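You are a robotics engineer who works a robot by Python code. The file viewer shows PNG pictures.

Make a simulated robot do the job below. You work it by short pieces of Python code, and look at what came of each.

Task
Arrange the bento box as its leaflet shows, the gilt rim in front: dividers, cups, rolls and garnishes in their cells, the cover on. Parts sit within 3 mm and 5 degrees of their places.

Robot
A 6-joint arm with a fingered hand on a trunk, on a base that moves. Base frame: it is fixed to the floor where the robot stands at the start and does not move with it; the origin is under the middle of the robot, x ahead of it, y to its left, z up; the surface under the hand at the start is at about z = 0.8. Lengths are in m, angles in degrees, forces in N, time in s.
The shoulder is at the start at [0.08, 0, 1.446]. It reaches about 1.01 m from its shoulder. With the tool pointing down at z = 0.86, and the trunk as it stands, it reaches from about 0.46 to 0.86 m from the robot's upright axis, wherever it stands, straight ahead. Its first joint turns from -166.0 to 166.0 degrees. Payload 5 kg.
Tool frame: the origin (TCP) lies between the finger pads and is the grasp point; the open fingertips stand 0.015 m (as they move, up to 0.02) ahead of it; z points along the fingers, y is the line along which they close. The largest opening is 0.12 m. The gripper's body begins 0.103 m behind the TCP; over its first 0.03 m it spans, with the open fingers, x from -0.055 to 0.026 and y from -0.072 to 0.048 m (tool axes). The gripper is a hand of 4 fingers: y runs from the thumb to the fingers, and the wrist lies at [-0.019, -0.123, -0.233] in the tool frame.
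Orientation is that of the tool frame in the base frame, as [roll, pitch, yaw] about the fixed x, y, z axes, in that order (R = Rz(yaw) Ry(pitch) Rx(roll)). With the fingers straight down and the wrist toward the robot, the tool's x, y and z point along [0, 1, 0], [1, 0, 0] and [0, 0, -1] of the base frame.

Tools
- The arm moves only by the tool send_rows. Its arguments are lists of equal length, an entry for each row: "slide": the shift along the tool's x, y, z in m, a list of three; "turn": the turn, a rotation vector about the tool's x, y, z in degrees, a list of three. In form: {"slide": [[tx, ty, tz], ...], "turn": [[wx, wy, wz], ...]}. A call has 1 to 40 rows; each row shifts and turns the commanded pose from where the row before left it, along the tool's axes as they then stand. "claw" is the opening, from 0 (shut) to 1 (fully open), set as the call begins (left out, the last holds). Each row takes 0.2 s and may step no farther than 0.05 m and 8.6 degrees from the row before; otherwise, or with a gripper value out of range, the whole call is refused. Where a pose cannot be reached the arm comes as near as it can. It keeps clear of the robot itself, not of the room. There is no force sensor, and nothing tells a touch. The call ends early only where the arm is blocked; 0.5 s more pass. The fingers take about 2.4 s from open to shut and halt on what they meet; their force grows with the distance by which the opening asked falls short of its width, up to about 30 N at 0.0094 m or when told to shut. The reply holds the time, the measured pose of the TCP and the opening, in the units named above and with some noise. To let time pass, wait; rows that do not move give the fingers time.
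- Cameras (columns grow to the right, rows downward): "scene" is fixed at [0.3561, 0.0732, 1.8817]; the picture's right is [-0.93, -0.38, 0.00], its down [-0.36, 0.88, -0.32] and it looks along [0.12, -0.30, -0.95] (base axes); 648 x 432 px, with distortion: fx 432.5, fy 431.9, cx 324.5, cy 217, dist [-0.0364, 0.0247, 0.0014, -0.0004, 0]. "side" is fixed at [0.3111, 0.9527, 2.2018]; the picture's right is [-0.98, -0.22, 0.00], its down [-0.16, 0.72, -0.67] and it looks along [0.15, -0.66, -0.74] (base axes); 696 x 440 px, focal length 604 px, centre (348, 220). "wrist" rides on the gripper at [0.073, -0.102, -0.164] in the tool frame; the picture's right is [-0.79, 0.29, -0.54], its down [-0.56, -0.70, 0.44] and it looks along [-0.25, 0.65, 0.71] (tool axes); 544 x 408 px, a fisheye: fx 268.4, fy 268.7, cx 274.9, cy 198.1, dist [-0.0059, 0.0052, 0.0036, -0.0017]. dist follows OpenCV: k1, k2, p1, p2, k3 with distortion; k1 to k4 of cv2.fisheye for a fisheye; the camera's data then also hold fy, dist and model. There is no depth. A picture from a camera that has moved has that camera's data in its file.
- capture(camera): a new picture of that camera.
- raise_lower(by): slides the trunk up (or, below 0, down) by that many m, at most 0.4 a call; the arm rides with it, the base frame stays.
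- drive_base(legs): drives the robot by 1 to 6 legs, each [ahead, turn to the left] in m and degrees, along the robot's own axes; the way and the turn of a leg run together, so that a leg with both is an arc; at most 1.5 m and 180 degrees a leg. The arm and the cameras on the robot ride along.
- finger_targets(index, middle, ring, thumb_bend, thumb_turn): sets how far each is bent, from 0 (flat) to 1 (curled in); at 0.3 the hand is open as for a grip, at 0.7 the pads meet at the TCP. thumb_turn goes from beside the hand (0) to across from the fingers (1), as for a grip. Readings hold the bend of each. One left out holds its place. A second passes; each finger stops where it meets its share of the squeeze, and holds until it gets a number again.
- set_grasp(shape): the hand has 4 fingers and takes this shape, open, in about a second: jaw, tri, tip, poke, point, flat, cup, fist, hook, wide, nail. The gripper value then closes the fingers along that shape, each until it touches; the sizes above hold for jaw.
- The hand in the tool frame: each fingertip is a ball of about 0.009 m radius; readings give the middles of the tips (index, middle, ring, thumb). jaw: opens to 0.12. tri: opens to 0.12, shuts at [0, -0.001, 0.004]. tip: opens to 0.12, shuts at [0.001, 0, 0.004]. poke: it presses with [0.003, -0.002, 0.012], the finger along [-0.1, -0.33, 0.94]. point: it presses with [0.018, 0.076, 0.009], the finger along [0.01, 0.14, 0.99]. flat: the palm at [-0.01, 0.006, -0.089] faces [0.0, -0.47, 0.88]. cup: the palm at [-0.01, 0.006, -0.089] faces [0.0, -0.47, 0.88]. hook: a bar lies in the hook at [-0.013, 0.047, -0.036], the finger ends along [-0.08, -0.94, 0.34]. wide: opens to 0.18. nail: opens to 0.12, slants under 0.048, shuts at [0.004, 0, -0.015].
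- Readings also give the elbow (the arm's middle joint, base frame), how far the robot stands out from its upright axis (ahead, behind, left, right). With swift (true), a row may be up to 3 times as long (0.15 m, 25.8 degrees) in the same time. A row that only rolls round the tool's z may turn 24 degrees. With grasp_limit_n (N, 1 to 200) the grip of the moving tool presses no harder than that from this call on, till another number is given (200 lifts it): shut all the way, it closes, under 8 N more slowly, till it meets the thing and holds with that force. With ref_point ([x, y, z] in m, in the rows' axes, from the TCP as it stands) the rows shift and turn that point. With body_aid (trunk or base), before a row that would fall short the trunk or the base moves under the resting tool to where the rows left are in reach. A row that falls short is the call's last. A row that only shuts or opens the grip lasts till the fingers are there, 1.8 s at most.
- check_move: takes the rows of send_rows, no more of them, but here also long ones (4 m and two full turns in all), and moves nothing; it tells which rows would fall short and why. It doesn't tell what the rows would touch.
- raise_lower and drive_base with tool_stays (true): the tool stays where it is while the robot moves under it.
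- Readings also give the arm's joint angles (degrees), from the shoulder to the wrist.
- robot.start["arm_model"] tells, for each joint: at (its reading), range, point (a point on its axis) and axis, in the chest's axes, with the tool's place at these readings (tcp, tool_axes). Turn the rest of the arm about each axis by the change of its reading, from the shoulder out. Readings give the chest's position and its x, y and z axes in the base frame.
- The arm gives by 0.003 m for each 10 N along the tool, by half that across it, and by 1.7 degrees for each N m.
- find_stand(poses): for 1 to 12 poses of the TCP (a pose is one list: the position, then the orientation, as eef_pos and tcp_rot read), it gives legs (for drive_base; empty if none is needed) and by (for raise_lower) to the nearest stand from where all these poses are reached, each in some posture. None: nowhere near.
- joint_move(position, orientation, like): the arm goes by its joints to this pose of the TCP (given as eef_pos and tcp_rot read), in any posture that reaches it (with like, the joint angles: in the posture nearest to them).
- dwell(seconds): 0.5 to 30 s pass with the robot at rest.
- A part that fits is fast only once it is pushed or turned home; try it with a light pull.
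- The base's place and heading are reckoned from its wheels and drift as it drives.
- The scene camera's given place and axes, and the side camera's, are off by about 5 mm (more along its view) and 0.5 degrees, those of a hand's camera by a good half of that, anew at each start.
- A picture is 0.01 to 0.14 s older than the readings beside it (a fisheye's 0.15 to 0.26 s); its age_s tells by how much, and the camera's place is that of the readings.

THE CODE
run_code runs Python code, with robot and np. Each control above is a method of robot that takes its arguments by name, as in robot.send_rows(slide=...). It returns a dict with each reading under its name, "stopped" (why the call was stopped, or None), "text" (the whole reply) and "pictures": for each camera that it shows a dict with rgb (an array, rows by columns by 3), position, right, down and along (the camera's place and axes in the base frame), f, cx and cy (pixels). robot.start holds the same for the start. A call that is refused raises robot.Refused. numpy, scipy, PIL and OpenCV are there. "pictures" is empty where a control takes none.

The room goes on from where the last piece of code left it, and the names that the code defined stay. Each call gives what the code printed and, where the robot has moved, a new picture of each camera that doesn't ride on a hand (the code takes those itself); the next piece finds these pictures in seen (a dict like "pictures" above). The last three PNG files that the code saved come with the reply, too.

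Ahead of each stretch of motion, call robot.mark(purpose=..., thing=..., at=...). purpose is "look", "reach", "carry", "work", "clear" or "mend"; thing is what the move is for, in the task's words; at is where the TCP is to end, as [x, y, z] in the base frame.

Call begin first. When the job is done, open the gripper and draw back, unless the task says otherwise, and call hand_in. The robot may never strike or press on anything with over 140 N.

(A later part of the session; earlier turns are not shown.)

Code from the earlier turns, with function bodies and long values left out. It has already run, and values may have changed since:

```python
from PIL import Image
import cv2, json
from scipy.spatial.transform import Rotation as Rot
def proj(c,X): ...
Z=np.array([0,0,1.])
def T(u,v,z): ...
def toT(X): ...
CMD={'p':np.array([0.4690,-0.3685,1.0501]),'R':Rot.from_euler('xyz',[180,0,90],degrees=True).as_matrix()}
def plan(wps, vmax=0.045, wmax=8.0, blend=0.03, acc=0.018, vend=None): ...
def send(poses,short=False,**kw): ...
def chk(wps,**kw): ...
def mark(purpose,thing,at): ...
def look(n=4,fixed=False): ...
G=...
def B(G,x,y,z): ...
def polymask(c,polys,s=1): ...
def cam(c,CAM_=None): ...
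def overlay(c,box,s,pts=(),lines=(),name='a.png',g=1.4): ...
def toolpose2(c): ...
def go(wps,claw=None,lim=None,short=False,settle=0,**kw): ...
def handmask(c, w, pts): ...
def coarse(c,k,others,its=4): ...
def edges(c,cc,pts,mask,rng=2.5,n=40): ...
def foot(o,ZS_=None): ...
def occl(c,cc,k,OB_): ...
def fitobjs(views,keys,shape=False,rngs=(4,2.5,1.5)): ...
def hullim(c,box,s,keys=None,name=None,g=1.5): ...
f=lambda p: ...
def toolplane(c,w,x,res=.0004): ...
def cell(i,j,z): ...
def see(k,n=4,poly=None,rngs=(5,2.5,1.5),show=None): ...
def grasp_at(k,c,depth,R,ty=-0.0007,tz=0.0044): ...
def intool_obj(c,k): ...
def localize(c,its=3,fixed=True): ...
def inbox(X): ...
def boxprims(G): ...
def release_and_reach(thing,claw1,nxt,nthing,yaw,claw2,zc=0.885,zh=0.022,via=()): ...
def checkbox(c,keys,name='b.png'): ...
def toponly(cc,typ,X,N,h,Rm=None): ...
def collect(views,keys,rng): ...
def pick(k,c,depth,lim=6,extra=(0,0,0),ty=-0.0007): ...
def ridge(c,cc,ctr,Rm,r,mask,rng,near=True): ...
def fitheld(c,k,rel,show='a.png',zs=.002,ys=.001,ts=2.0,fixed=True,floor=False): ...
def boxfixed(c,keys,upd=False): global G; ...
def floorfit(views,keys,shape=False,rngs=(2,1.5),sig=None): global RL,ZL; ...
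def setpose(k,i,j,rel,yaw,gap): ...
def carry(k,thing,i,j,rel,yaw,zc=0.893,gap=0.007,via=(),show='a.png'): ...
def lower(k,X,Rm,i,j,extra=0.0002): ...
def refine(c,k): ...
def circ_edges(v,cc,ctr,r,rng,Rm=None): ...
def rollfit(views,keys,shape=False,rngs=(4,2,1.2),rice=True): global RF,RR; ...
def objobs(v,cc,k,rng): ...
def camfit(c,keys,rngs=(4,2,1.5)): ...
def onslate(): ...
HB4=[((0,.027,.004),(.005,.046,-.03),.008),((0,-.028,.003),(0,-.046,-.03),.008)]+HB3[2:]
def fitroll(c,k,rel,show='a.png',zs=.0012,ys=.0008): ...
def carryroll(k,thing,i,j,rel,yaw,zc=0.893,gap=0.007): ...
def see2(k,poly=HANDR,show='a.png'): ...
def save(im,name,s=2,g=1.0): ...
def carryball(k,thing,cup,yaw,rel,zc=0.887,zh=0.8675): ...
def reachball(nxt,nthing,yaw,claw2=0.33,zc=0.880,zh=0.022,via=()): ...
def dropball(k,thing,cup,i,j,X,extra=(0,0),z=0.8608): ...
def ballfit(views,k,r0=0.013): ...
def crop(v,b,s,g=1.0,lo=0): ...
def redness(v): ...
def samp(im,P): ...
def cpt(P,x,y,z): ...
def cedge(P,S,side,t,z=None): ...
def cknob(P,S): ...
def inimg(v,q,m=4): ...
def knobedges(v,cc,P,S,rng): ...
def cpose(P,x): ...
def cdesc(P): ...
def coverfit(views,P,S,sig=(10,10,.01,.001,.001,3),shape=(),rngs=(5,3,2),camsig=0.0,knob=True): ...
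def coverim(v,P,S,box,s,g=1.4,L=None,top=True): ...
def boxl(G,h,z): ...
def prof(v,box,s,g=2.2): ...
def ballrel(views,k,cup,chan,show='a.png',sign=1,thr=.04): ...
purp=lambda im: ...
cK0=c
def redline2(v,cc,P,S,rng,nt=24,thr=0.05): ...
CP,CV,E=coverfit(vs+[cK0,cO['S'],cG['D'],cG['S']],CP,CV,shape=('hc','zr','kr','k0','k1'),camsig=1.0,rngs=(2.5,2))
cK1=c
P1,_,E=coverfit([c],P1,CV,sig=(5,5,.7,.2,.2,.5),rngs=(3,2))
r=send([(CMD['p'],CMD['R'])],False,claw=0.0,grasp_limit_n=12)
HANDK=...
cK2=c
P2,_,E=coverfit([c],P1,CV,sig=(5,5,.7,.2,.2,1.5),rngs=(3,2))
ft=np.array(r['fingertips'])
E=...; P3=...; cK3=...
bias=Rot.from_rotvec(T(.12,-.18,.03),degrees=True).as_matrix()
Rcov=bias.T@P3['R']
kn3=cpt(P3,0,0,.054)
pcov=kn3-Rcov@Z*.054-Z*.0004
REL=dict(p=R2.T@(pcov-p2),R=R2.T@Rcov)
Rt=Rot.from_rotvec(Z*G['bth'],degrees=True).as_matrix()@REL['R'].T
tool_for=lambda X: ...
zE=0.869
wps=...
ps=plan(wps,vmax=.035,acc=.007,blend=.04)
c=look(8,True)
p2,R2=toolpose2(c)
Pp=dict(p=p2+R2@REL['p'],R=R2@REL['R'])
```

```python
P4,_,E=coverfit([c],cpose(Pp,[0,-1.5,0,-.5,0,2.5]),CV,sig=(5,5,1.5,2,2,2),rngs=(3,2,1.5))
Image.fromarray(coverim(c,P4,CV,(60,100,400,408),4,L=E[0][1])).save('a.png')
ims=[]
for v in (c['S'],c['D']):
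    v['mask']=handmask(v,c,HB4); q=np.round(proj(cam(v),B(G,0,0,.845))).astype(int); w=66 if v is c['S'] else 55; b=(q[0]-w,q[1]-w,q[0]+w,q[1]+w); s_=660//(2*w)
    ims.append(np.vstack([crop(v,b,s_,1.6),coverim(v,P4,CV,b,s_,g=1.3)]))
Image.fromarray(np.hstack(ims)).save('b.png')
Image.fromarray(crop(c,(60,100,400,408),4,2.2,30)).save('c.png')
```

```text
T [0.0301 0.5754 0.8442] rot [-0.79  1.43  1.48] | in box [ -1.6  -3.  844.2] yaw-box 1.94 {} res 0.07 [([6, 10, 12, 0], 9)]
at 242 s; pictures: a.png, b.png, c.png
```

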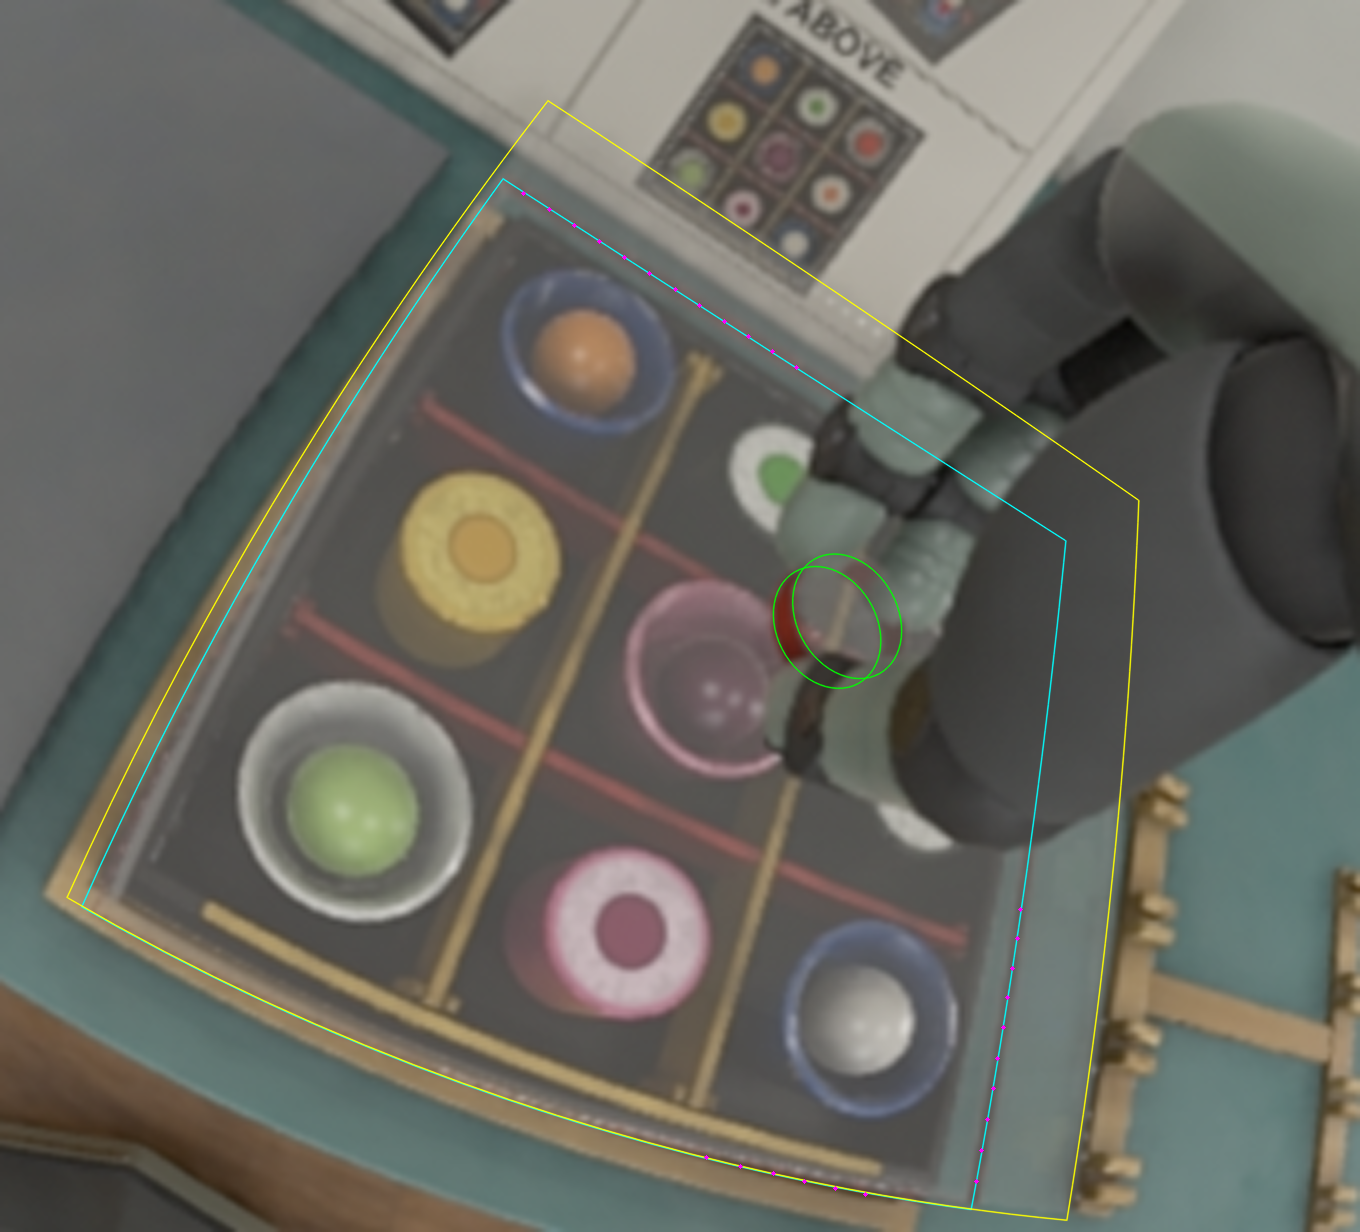

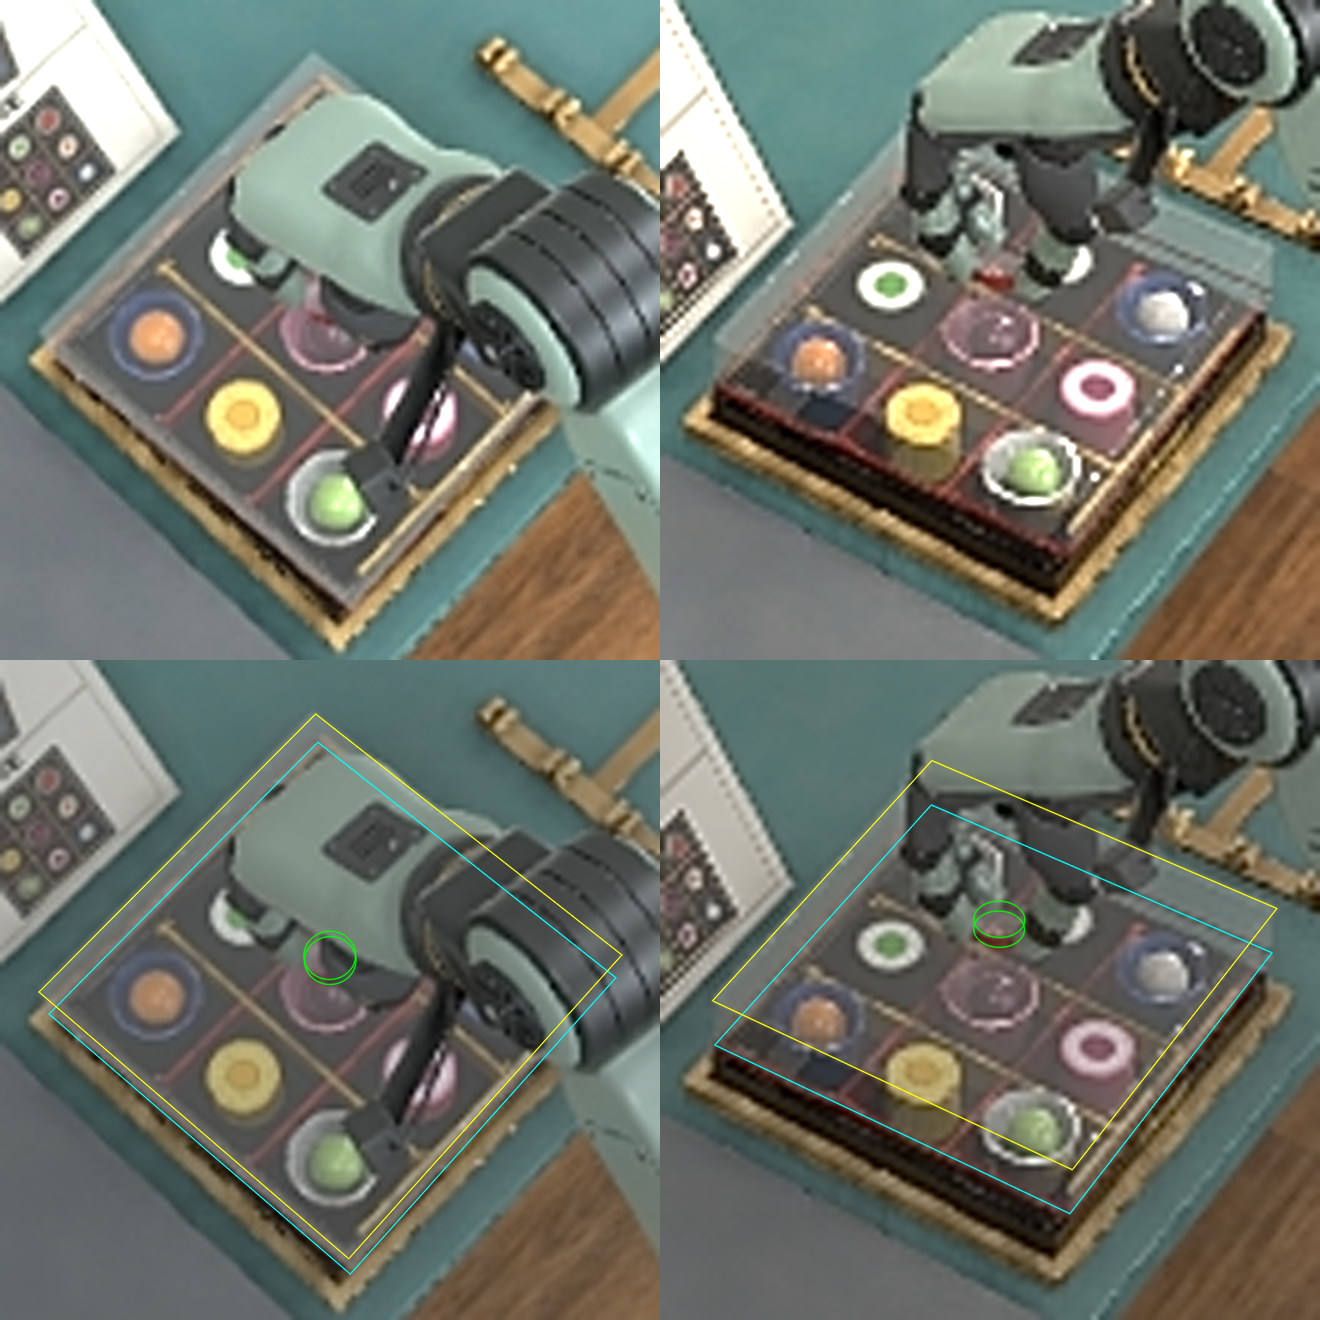

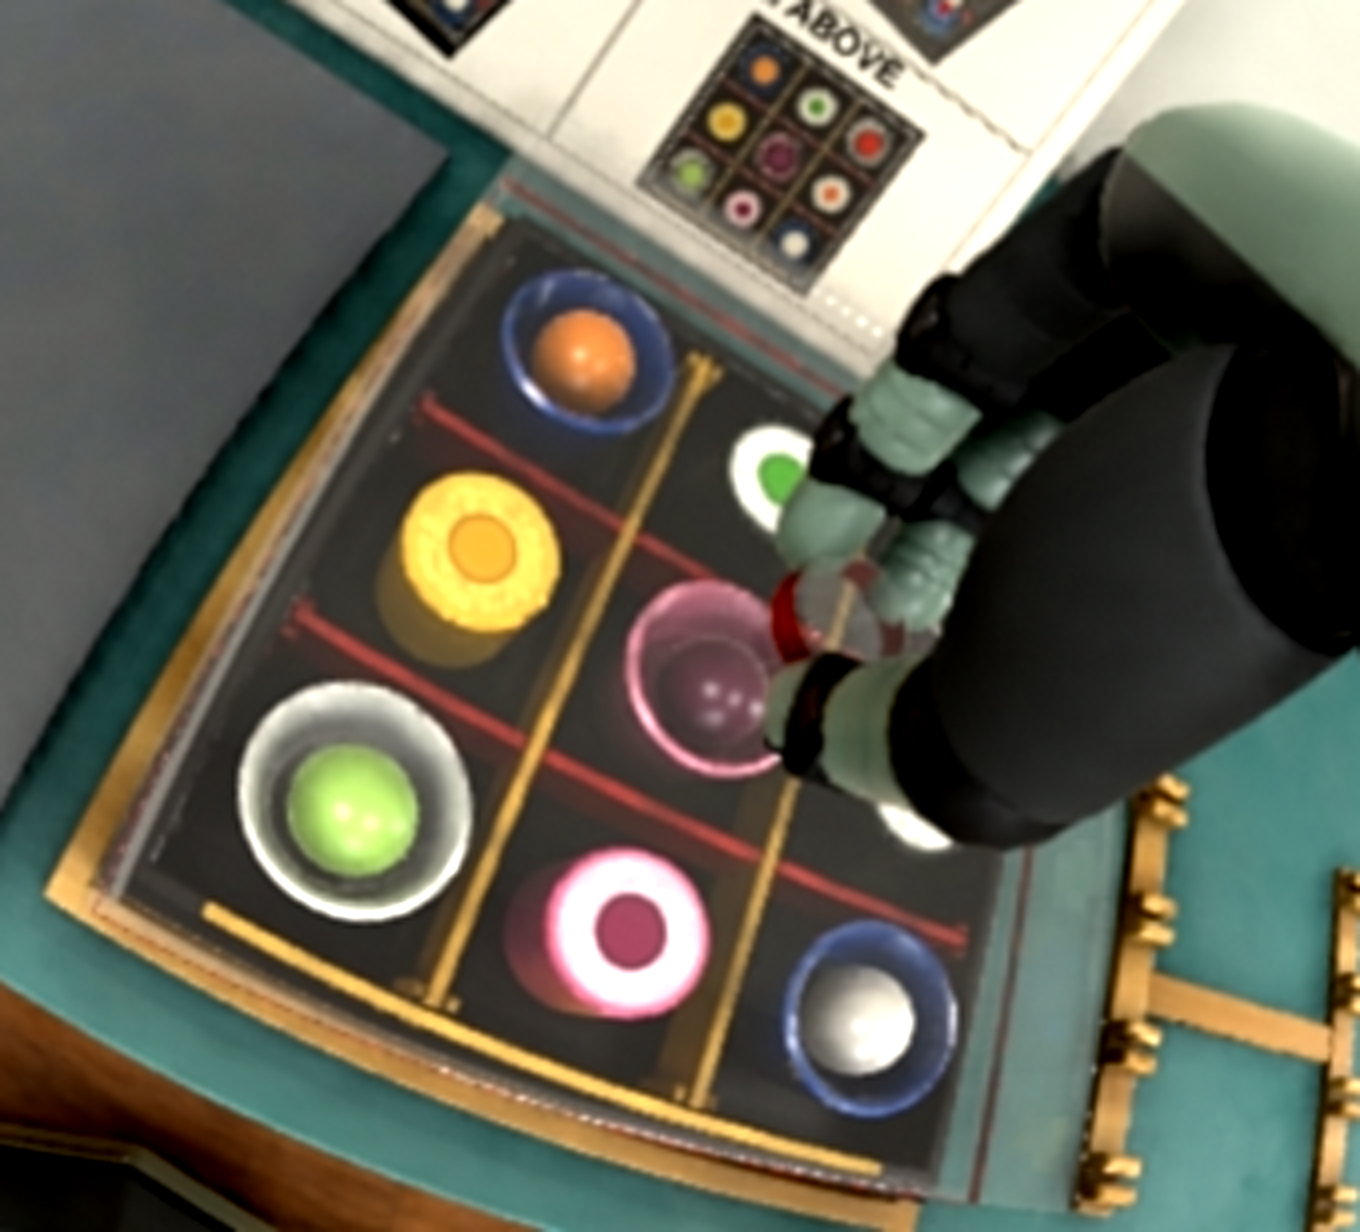

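```python
def strips(v,P,S,name,w=8,s=6,sides=range(4),g=1.8):
    cc=cam(v); out=[]
    for side in sides:
        t=np.linspace(-1.08,1.08,1300); q=proj(cc,cedge(P,S,side,t)); d=np.gradient(q,axis=0); d/=np.linalg.norm(d,axis=1)[:,None]; n=np.c_[-d[:,1],d[:,0]]
        ctr=proj(cc,P['p']); n*=np.sign(((q-ctr)*n).sum(1).mean()); o=np.arange(-w,w,1/s); M=(q[None]+o[:,None,None]*n[None]).astype(np.float32)
        im=cv2.remap(v['rgb'].astype(np.float32),M[...,0],M[...,1],cv2.INTER_CUBIC); m=im.mean(2,keepdims=True); im=np.clip((m+(im-m)*1.6-25)*g,0,255).astype(np.uint8)
        for x in range(0,1300,50): im[w*s,x:x+8]=(0,255,255)
        cv2.putText(im,['front','right','back','left'][side]+' (down=out)',(3,12),0,.4,(255,255,0),1); out+= [im,np.zeros((4,1300,3),np.uint8)]
    im=np.vstack(out)
    if name: Image.fromarray(im).save(name)
    return im
def thinline(v,cc,P,S,rng,nt=40,thr=0.025):
    im=v['rgb'].astype(float); Rd=np.log((im[...,0]+12)/(im[...,1]+12)); Lg=np.log(im[...,1]+12); out=[]; k=6; s=np.arange(-rng-k*.25,rng+k*.25+.01,.25)
    for side in range(4):
        t=np.linspace(-.95,.95,nt); X=cedge(P,S,side,t); q=proj(cc,X); q2=proj(cc,cedge(P,S,side,t+.01)); d=q2-q; d/=np.linalg.norm(d,axis=1)[:,None]; n=np.c_[-d[:,1],d[:,0]]
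        ok=inimg(v,q,2)&inimg(v,q+n*2,1)&inimg(v,q-n*2,1)&((X-cc['position'])@cc['along']>.01)
        for i in np.where(ok)[0]:
            pr=np.mean([samp(Rd,q[i]+s[:,None]*n[i]+a*d[i]) for a in (-2,-1,0,1,2)],0)
            sc=pr[k:-k]-np.maximum(pr[:-2*k],pr[2*k:]); sm=pr[k:-k]-.5*(pr[:-2*k]+pr[2*k:]); j=np.argmax(sm)
            if sc[j]<thr or j in (0,len(sm)-1): continue
            w=np.clip(sm-.6*sm[j],0,None)*(np.abs(np.arange(len(sm))-j)<5); off=(w*s[k:-k]).sum()/w.sum()
            out.append((side,t[i],n[i],(q[i]+off*n[i])@n[i],q[i]+off*n[i]))
    return out
redline=thinline
P4b,_,E=coverfit([c,c['D'],c['S']],cpose(P4,[1.5,0,0,0,-1,.3]),CV,sig=(5,5,1.5,2,2,2),rngs=(3,2,1.3))
Image.fromarray(np.vstack([strips(c,P4b,CV,None),strips(c['D'],P4b,CV,None,w=5,s=8),strips(c['S'],P4b,CV,None,w=5,s=8)])).save('a.png')
Image.fromarray(coverim(c,P4b,CV,(60,100,400,408),4,L=E[0][1])).save('b.png')
P4c,_,E=coverfit([c],P4b,CV,sig=(5,5,1.5,2,2,2),rngs=(2,1.3))
print('table checks'); 
for v in (cK0,cK1,cK2): coverfit([v],CP,CV,sig=(5,5,1.5,2,2,2),rngs=(3,2,1.3))
P3b,_,_=coverfit([cK3],P3,CV,sig=(5,5,1.5,2,2,2),rngs=(3,2,1.3))
```

```text
T [0.0295 0.5754 0.8432] rot [ 0.48 -0.06  1.59] | in box [ -2.2  -2.9 843.2] yaw-box 2.06 {} res 0.21 [([18, 17, 21, 0], 0), ([37, 0, 3, 39], 12), ([20, 0, 6, 38], 5)]
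T [0.0302 0.5756 0.8439] rot [-0.69  1.36  1.61] | in box [ -1.5  -2.8 843.9] yaw-box 2.08 {} res 0.07 [([18, 17, 20, 0], 9)]
table checks
T [0.2967 0.7966 0.8029] rot [ 0.35 -0.56  0.05] | in box [263.2 220.4 802.9] yaw-box 0.51 {} res 0.09 [([15, 15, 21, 0], 16)]
T [0.2934 0.7976 0.8029] rot [-0.1  -0.09 -0.02] | in box [259.9 221.4 802.9] yaw-box 0.45 {} res 0.03 [([11, 18, 20, 0], 0)]
T [0.2934 0.7973 0.8028] rot [-0.19 -0.11  0.07] | in box [259.9 221.1 802.8] yaw-box 0.54 {} res 0.05 [([10, 18, 18, 0], 11)]
T [0.2944 0.7958 0.8239] rot [-2.6   0.01  2.64] | in box [261.  219.6 823.9] yaw-box 3.11 {} res 0.03 [([12, 11, 19, 0], 9)]
at 242 s; pictures: a.png, b.png
```

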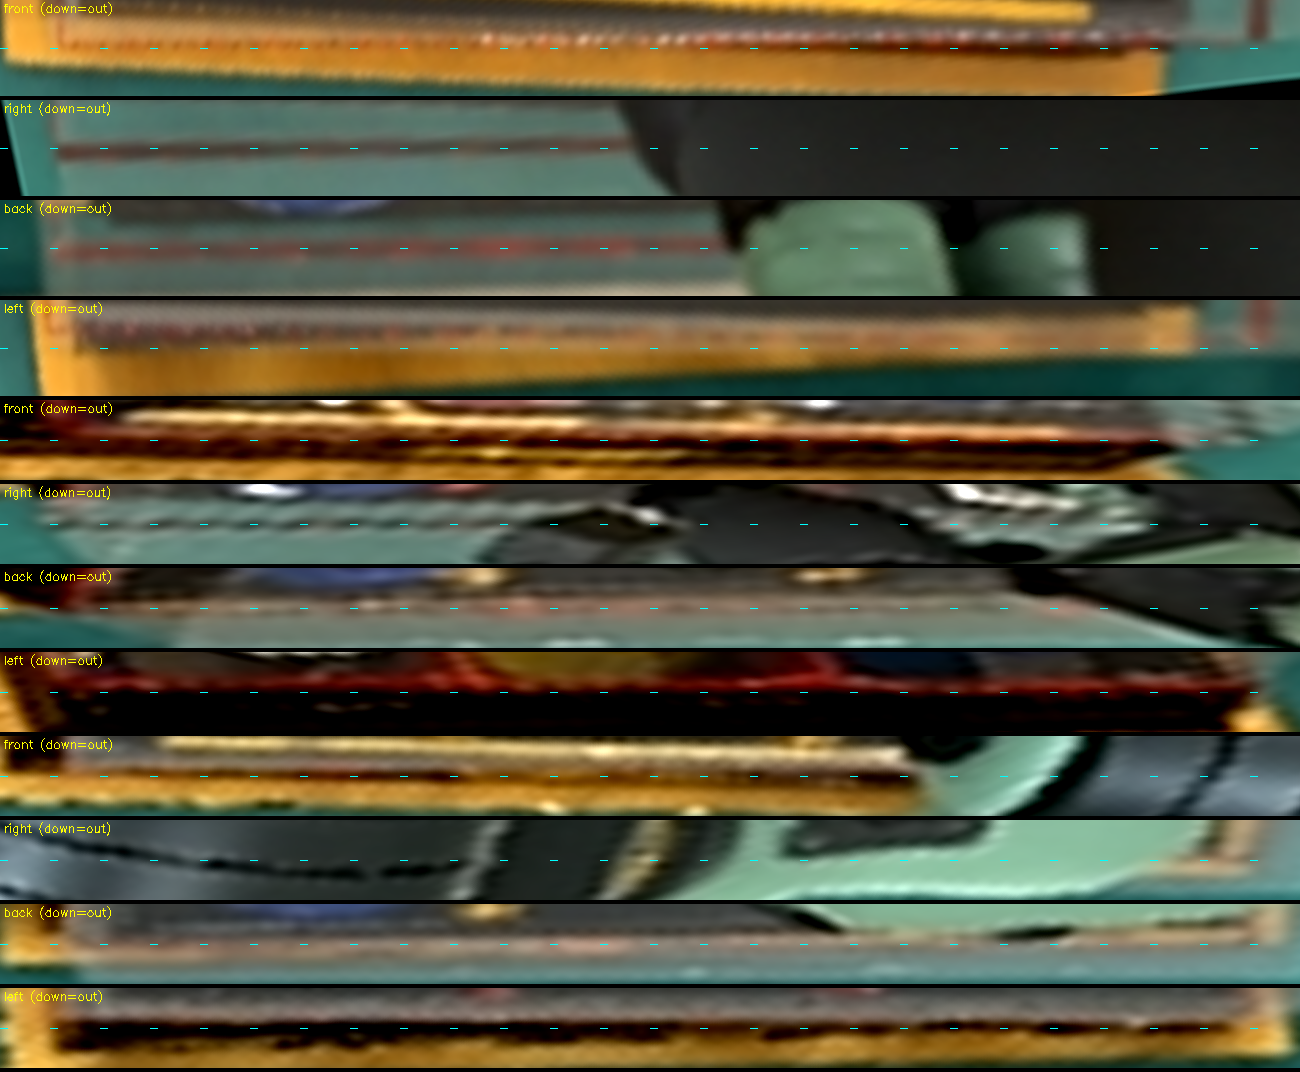

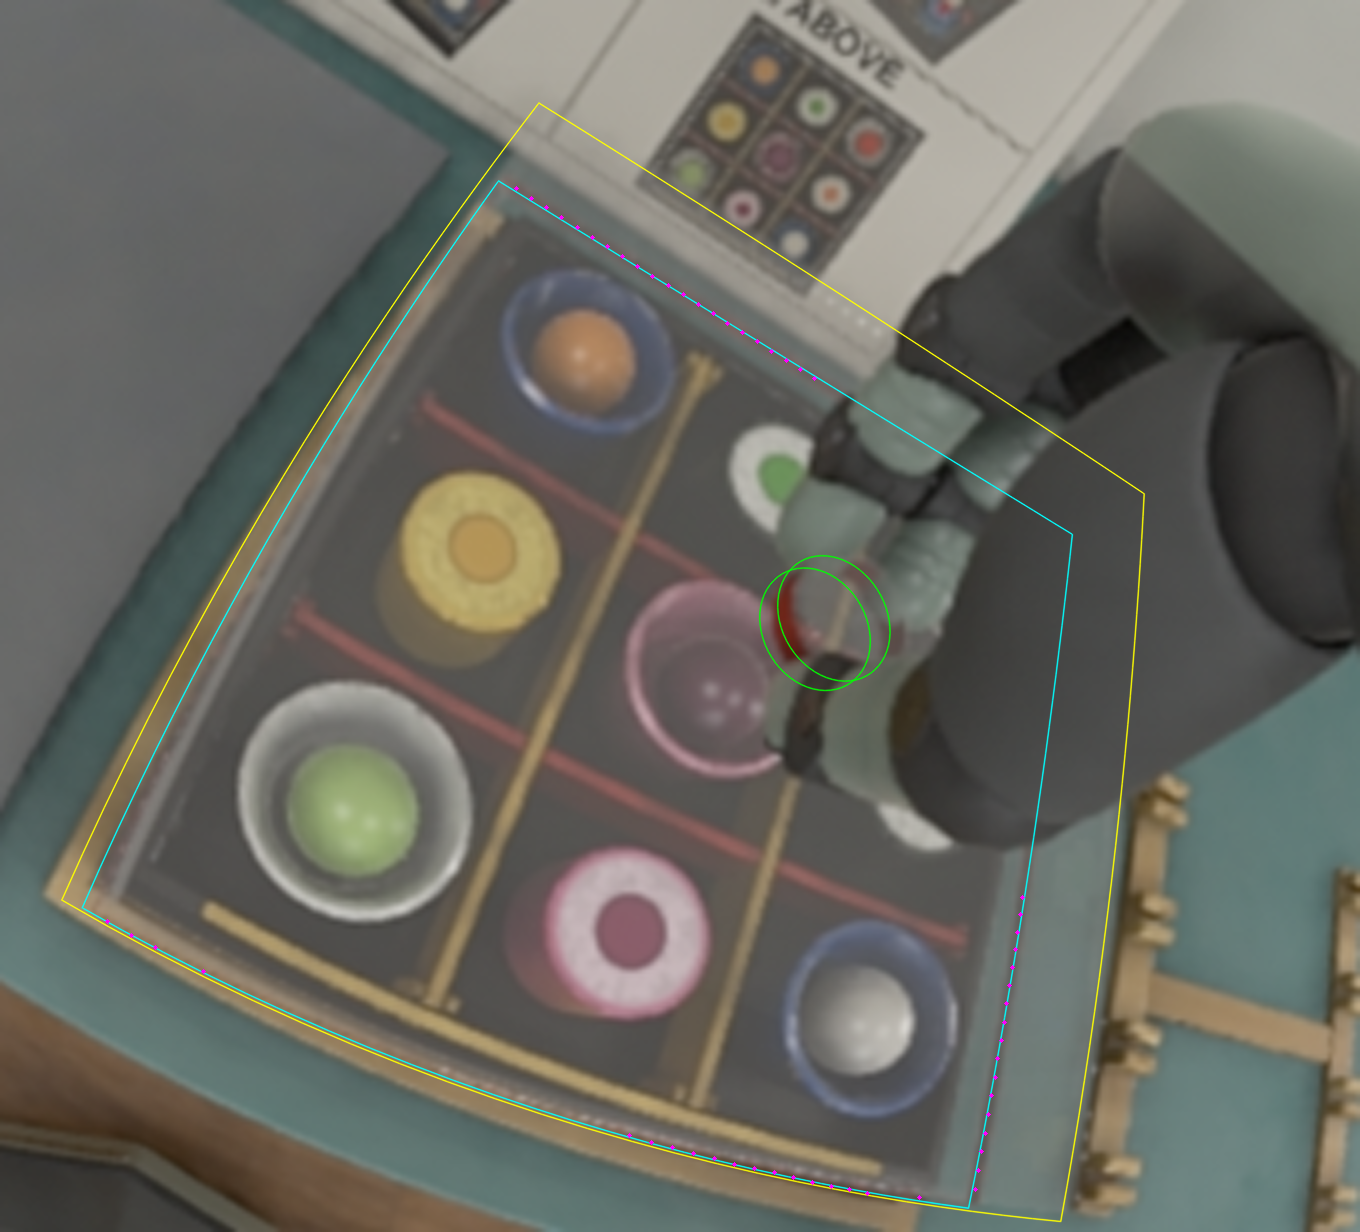

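```python
def thinline(v,cc,P,S,rng,nt=40,thr=1.5):
    im=v['rgb'].astype(float); Rd=im[...,0]-1.22*im[...,1]; out=[]; k=6; s=np.arange(-rng-k*.25,rng+k*.25+.01,.25)
    for side in range(4):
        t=np.linspace(-.95,.95,nt); X=cedge(P,S,side,t); q=proj(cc,X); q2=proj(cc,cedge(P,S,side,t+.01)); d=q2-q; d/=np.linalg.norm(d,axis=1)[:,None]; n=np.c_[-d[:,1],d[:,0]]
        ok=inimg(v,q,2)&inimg(v,q+n*2,1)&inimg(v,q-n*2,1)&((X-cc['position'])@cc['along']>.01)
        for i in np.where(ok)[0]:
            pr=np.mean([samp(Rd,q[i]+s[:,None]*n[i]+a*d[i]) for a in (-3,-2,-1,0,1,2,3)],0)
            sc=pr[k:-k]-np.maximum(pr[:-2*k],pr[2*k:]); sm=pr[k:-k]-.5*(pr[:-2*k]+pr[2*k:]); j=np.argmax(sm)
            if sc[j]<thr or j in (0,len(sm)-1): continue
            w=np.clip(sm-.6*sm[j],0,None)*(np.abs(np.arange(len(sm))-j)<5); off=(w*s[k:-k]).sum()/w.sum()
            out.append((side,t[i],n[i],(q[i]+off*n[i])@n[i],q[i]+off*n[i]))
    return out
redline=thinline
P4d,_,E=coverfit([c],cpose(P4c,[1.5,.5,-1,0,-1,.3]),CV,sig=(5,5,1.5,2,2,2),rngs=(3,2,1.3))
def fstrips(v,P,S):
    v2=dict(v); F=v['rgb'][...,0]-1.22*v['rgb'][...,1]; v2['rgb']=np.repeat(((F+70)*1.3+25)[...,None],3,2); return strips(v2,P,S,None,g=1.6)
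Image.fromarray(np.vstack([strips(c,P4d,CV,None),fstrips(c,P4d,CV)])).save('a.png')
Image.fromarray(np.vstack([strips(cK1,P1,CV,None,g=1.6),fstrips(cK1,P1,CV),fstrips(cK3,P3b,CV)])).save('b.png')
Image.fromarray(coverim(c,P4d,CV,(60,100,400,408),4,L=E[0][1])).save('c.png')
```

```text
T [0.0307 0.5757 0.8435] rot [-0.51  1.31  1.61] | in box [ -1.   -2.6 843.5] yaw-box 2.07 {} res 0.06 [([25, 17, 20, 5], 8)]
at 242 s; pictures: a.png, b.png, c.png
```

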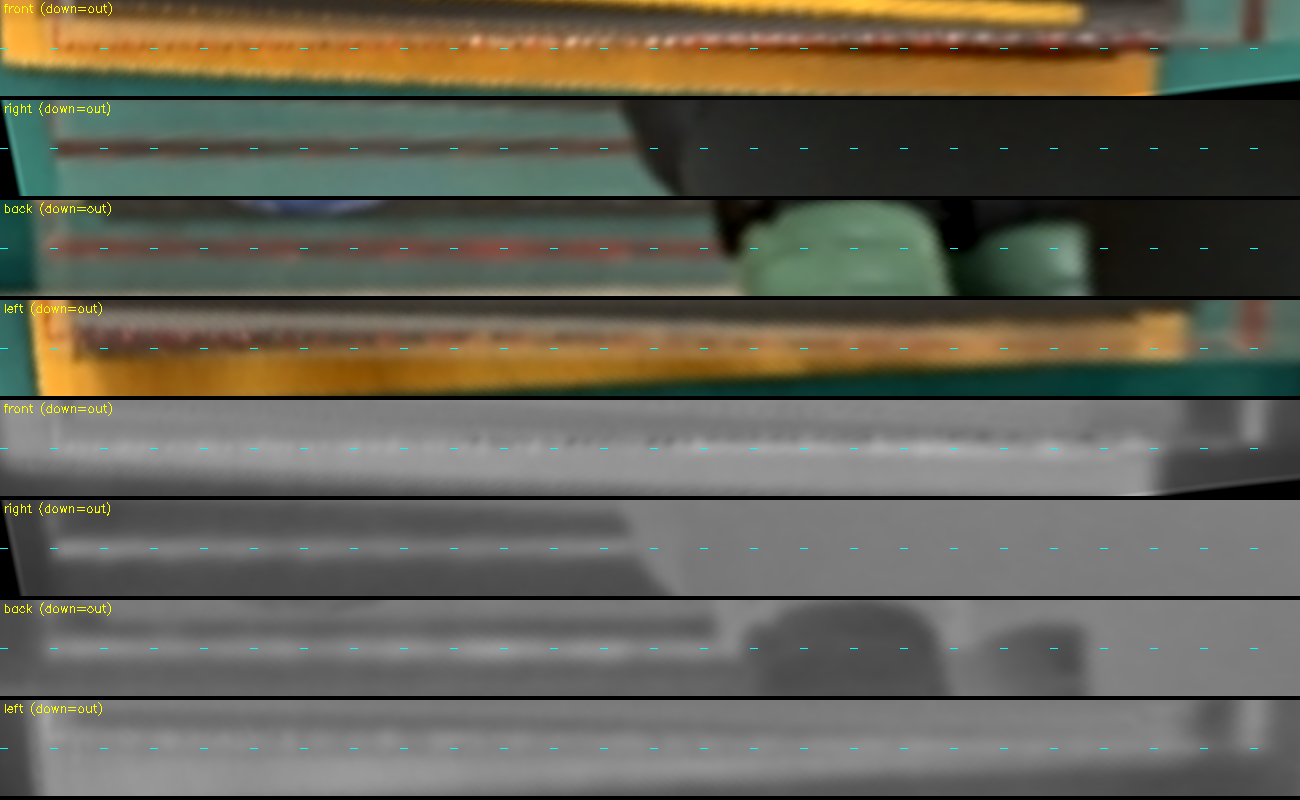

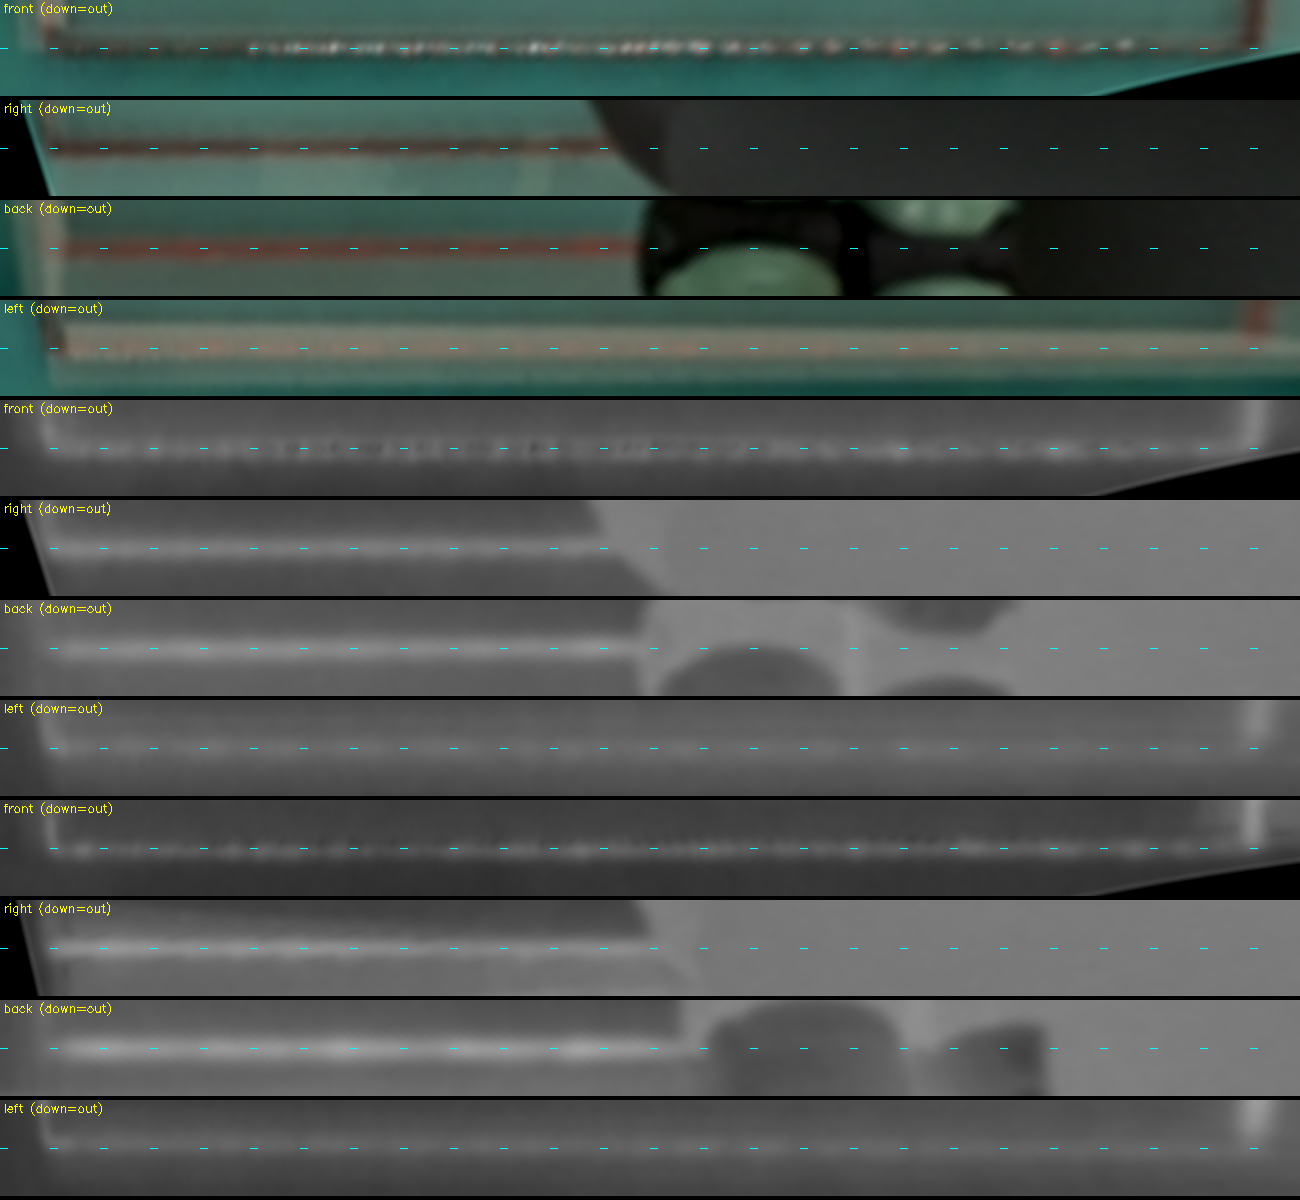

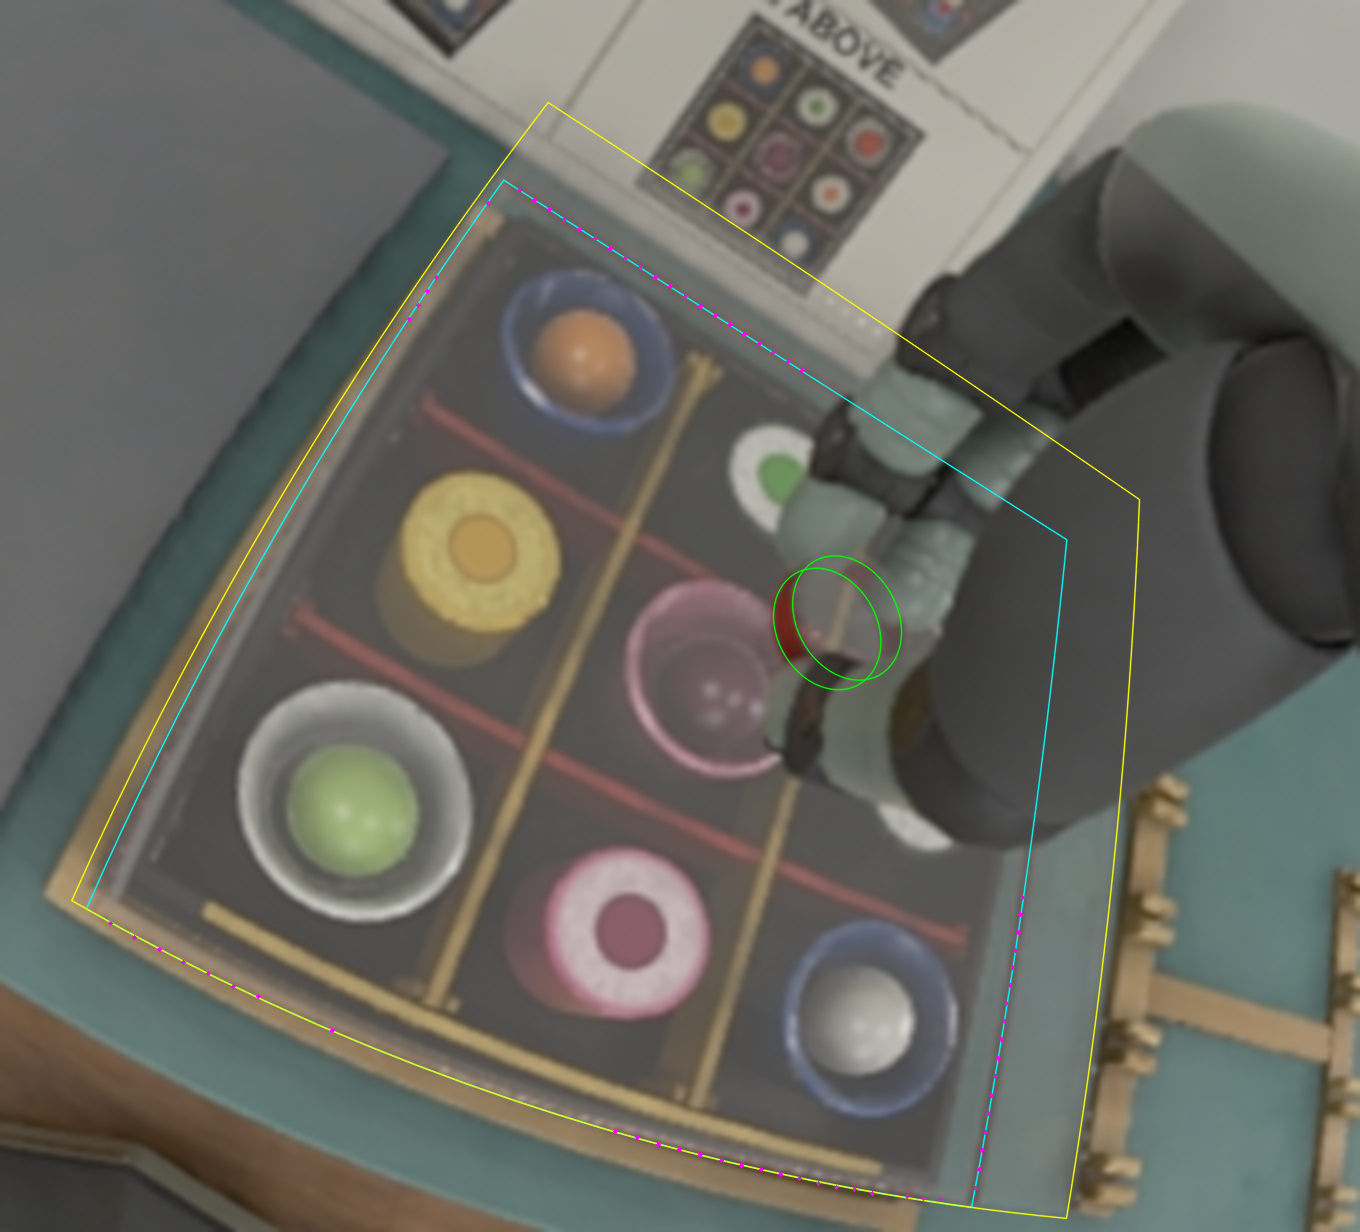

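```python
def segline(v,cc,P,S,rng,nseg=8,thr=0.6,pr_=False):
    im=v['rgb'].astype(float); Rd=im[...,0]-1.22*im[...,1]; out=[]; k=5; s=np.arange(-rng-k*.25,rng+k*.25+.01,.25); ed=np.linspace(-.96,.96,nseg+1)
    for side in range(4):
        for a,b in zip(ed[:-1],ed[1:]):
            t=np.linspace(a,b,31); q=proj(cc,cedge(P,S,side,t)); d=np.gradient(q,axis=0); d/=np.linalg.norm(d,axis=1)[:,None]; n=np.c_[-d[:,1],d[:,0]]; n*=np.sign(((q-proj(cc,P['p']))*n).sum(1).mean())
            ok=inimg(v,q,2)&inimg(v,q+n*2,1)&inimg(v,q-n*2,1)
            if ok.mean()<.9: continue
            pr=samp(Rd,q[ok][:,None]+s[None,:,None]*n[ok][:,None]).mean(0)
            sm=pr[k:-k]-.5*(pr[:-2*k]+pr[2*k:]); j=np.argmax(sm)
            if sm[j]<thr or j in (0,len(sm)-1): continue
            w=np.clip(sm-.6*sm[j],0,None)*(np.abs(np.arange(len(sm))-j)<5); off=(w*s[k:-k]).sum()/w.sum(); i=15
            if pr_: print(side,round(t[i],2),'off',round(off,2),'str',round(sm[j],1))
            out.append((side,t[i],n[i],(q[i]+off*n[i])@n[i],q[i]+off*n[i]))
    return out
_=segline(c,cam(c),P4d,CV,3,pr_=True)
redline=segline
for v in (cK0,cK1,cK2): coverfit([v],P1,CV,sig=(5,5,1.5,2,2,2),rngs=(3,2,1.3))
P3b,_,_=coverfit([cK3],P3,CV,sig=(5,5,1.5,2,2,2),rngs=(3,2,1.3))
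P4e,_,E=coverfit([c],cpose(P4d,[.5,0,-.5,0,0,.15]),CV,sig=(5,5,1.5,2,2,2),rngs=(2.2,1.5,1.3))
_=segline(c,cam(c),P4e,CV,2,pr_=True)
Image.fromarray(np.vstack([strips(c,P4e,CV,None),strips(c['D'],P4e,CV,None,w=5,s=8)])).save('a.png')
Image.fromarray(overlay(cam(c),(60,100,400,408),4,name=None,g=1.4,lines=[(l,(255,255,0)) for l in boxl(G,.0972,G['zt'])]+[(l,(255,128,0)) for l in boxl(G,.0932,G['zt'])])).save('b.png')
```

```text
0 -0.84 off 0.04 str 4.1
0 -0.6 off -0.2 str 3.4
0 -0.36 off -0.03 str 3.0
0 -0.12 off 0.22 str 3.0
0 0.12 off -0.02 str 6.1
0 0.36 off -0.0 str 6.9
0 0.6 off 0.29 str 5.4
0 0.84 off -0.37 str 3.5
1 -0.84 off 0.05 str 6.4
1 -0.6 off -0.01 str 5.2
1 -0.36 off -0.09 str 4.8
2 -0.84 off -0.07 str 5.1
2 -0.6 off -0.01 str 4.7
2 -0.36 off 0.07 str 5.5
2 -0.12 off 0.11 str 5.7
3 -0.84 off -1.83 str 2.7
3 -0.6 off -1.44 str 2.2
3 -0.36 off -1.59 str 2.8
3 -0.12 off -1.32 str 2.5
3 0.6 off -0.17 str 2.4
3 0.84 off -0.17 str 2.9
T [0.2965 0.7961 0.8035] rot [ 0.36 -0.39  0.1 ] | in box [263.  219.9 803.5] yaw-box 0.57 {} res 0.11 [([8, 3, 4, 8], 17)]
T [0.2939 0.797  0.8028] rot [0.28 0.15 0.14] | in box [260.4 220.8 802.8] yaw-box 0.61 {} res 0.03 [([8, 4, 4, 8], 0)]
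T [0.2938 0.798  0.8021] rot [ 0.06 -0.32  0.13] | in box [260.3 221.8 802.1] yaw-box 0.60 {} res 0.11 [([8, 3, 3, 8], 10)]
T [0.2946 0.7956 0.8239] rot [-2.33  0.02  2.82] | in box [261.1 219.4 823.9] yaw-box 3.29 {} res 0.07 [([8, 3, 3, 8], 9)]
T [0.0313 0.5759 0.8428] rot [-0.09  1.14  1.8 ] | in box [ -0.4  -2.4 842.8] yaw-box 2.27 {} res 0.14 [([8, 3, 4, 8], 7)]
0 -0.84 off -0.1 str 3.9
0 -0.6 off -0.27 str 3.4
0 -0.36 off 0.02 str 2.9
0 -0.12 off 0.35 str 3.0
0 0.12 off 0.2 str 6.1
0 0.36 off 0.29 str 6.9
0 0.6 off 0.64 str 5.3
0 0.84 off 0.06 str 3.6
1 -0.84 off -0.03 str 6.4
1 -0.6 off -0.16 str 5.2
1 -0.36 off -0.28 str 4.9
2 -0.84 off 0.14 str 5.1
2 -0.6 off 0.09 str 4.7
2 -0.36 off 0.07 str 5.5
2 -0.12 off 0.01 str 5.7
3 -0.84 off -0.35 str 2.7
3 -0.6 off -0.13 str 2.1
3 -0.36 off -0.49 str 2.8
3 -0.12 off -0.39 str 2.6
3 0.12 off -0.14 str 1.9
3 0.36 off 0.06 str 2.2
3 0.6 off 0.34 str 2.4
3 0.84 off 0.21 str 2.9
at 242 s; pictures: a.png, b.png
```

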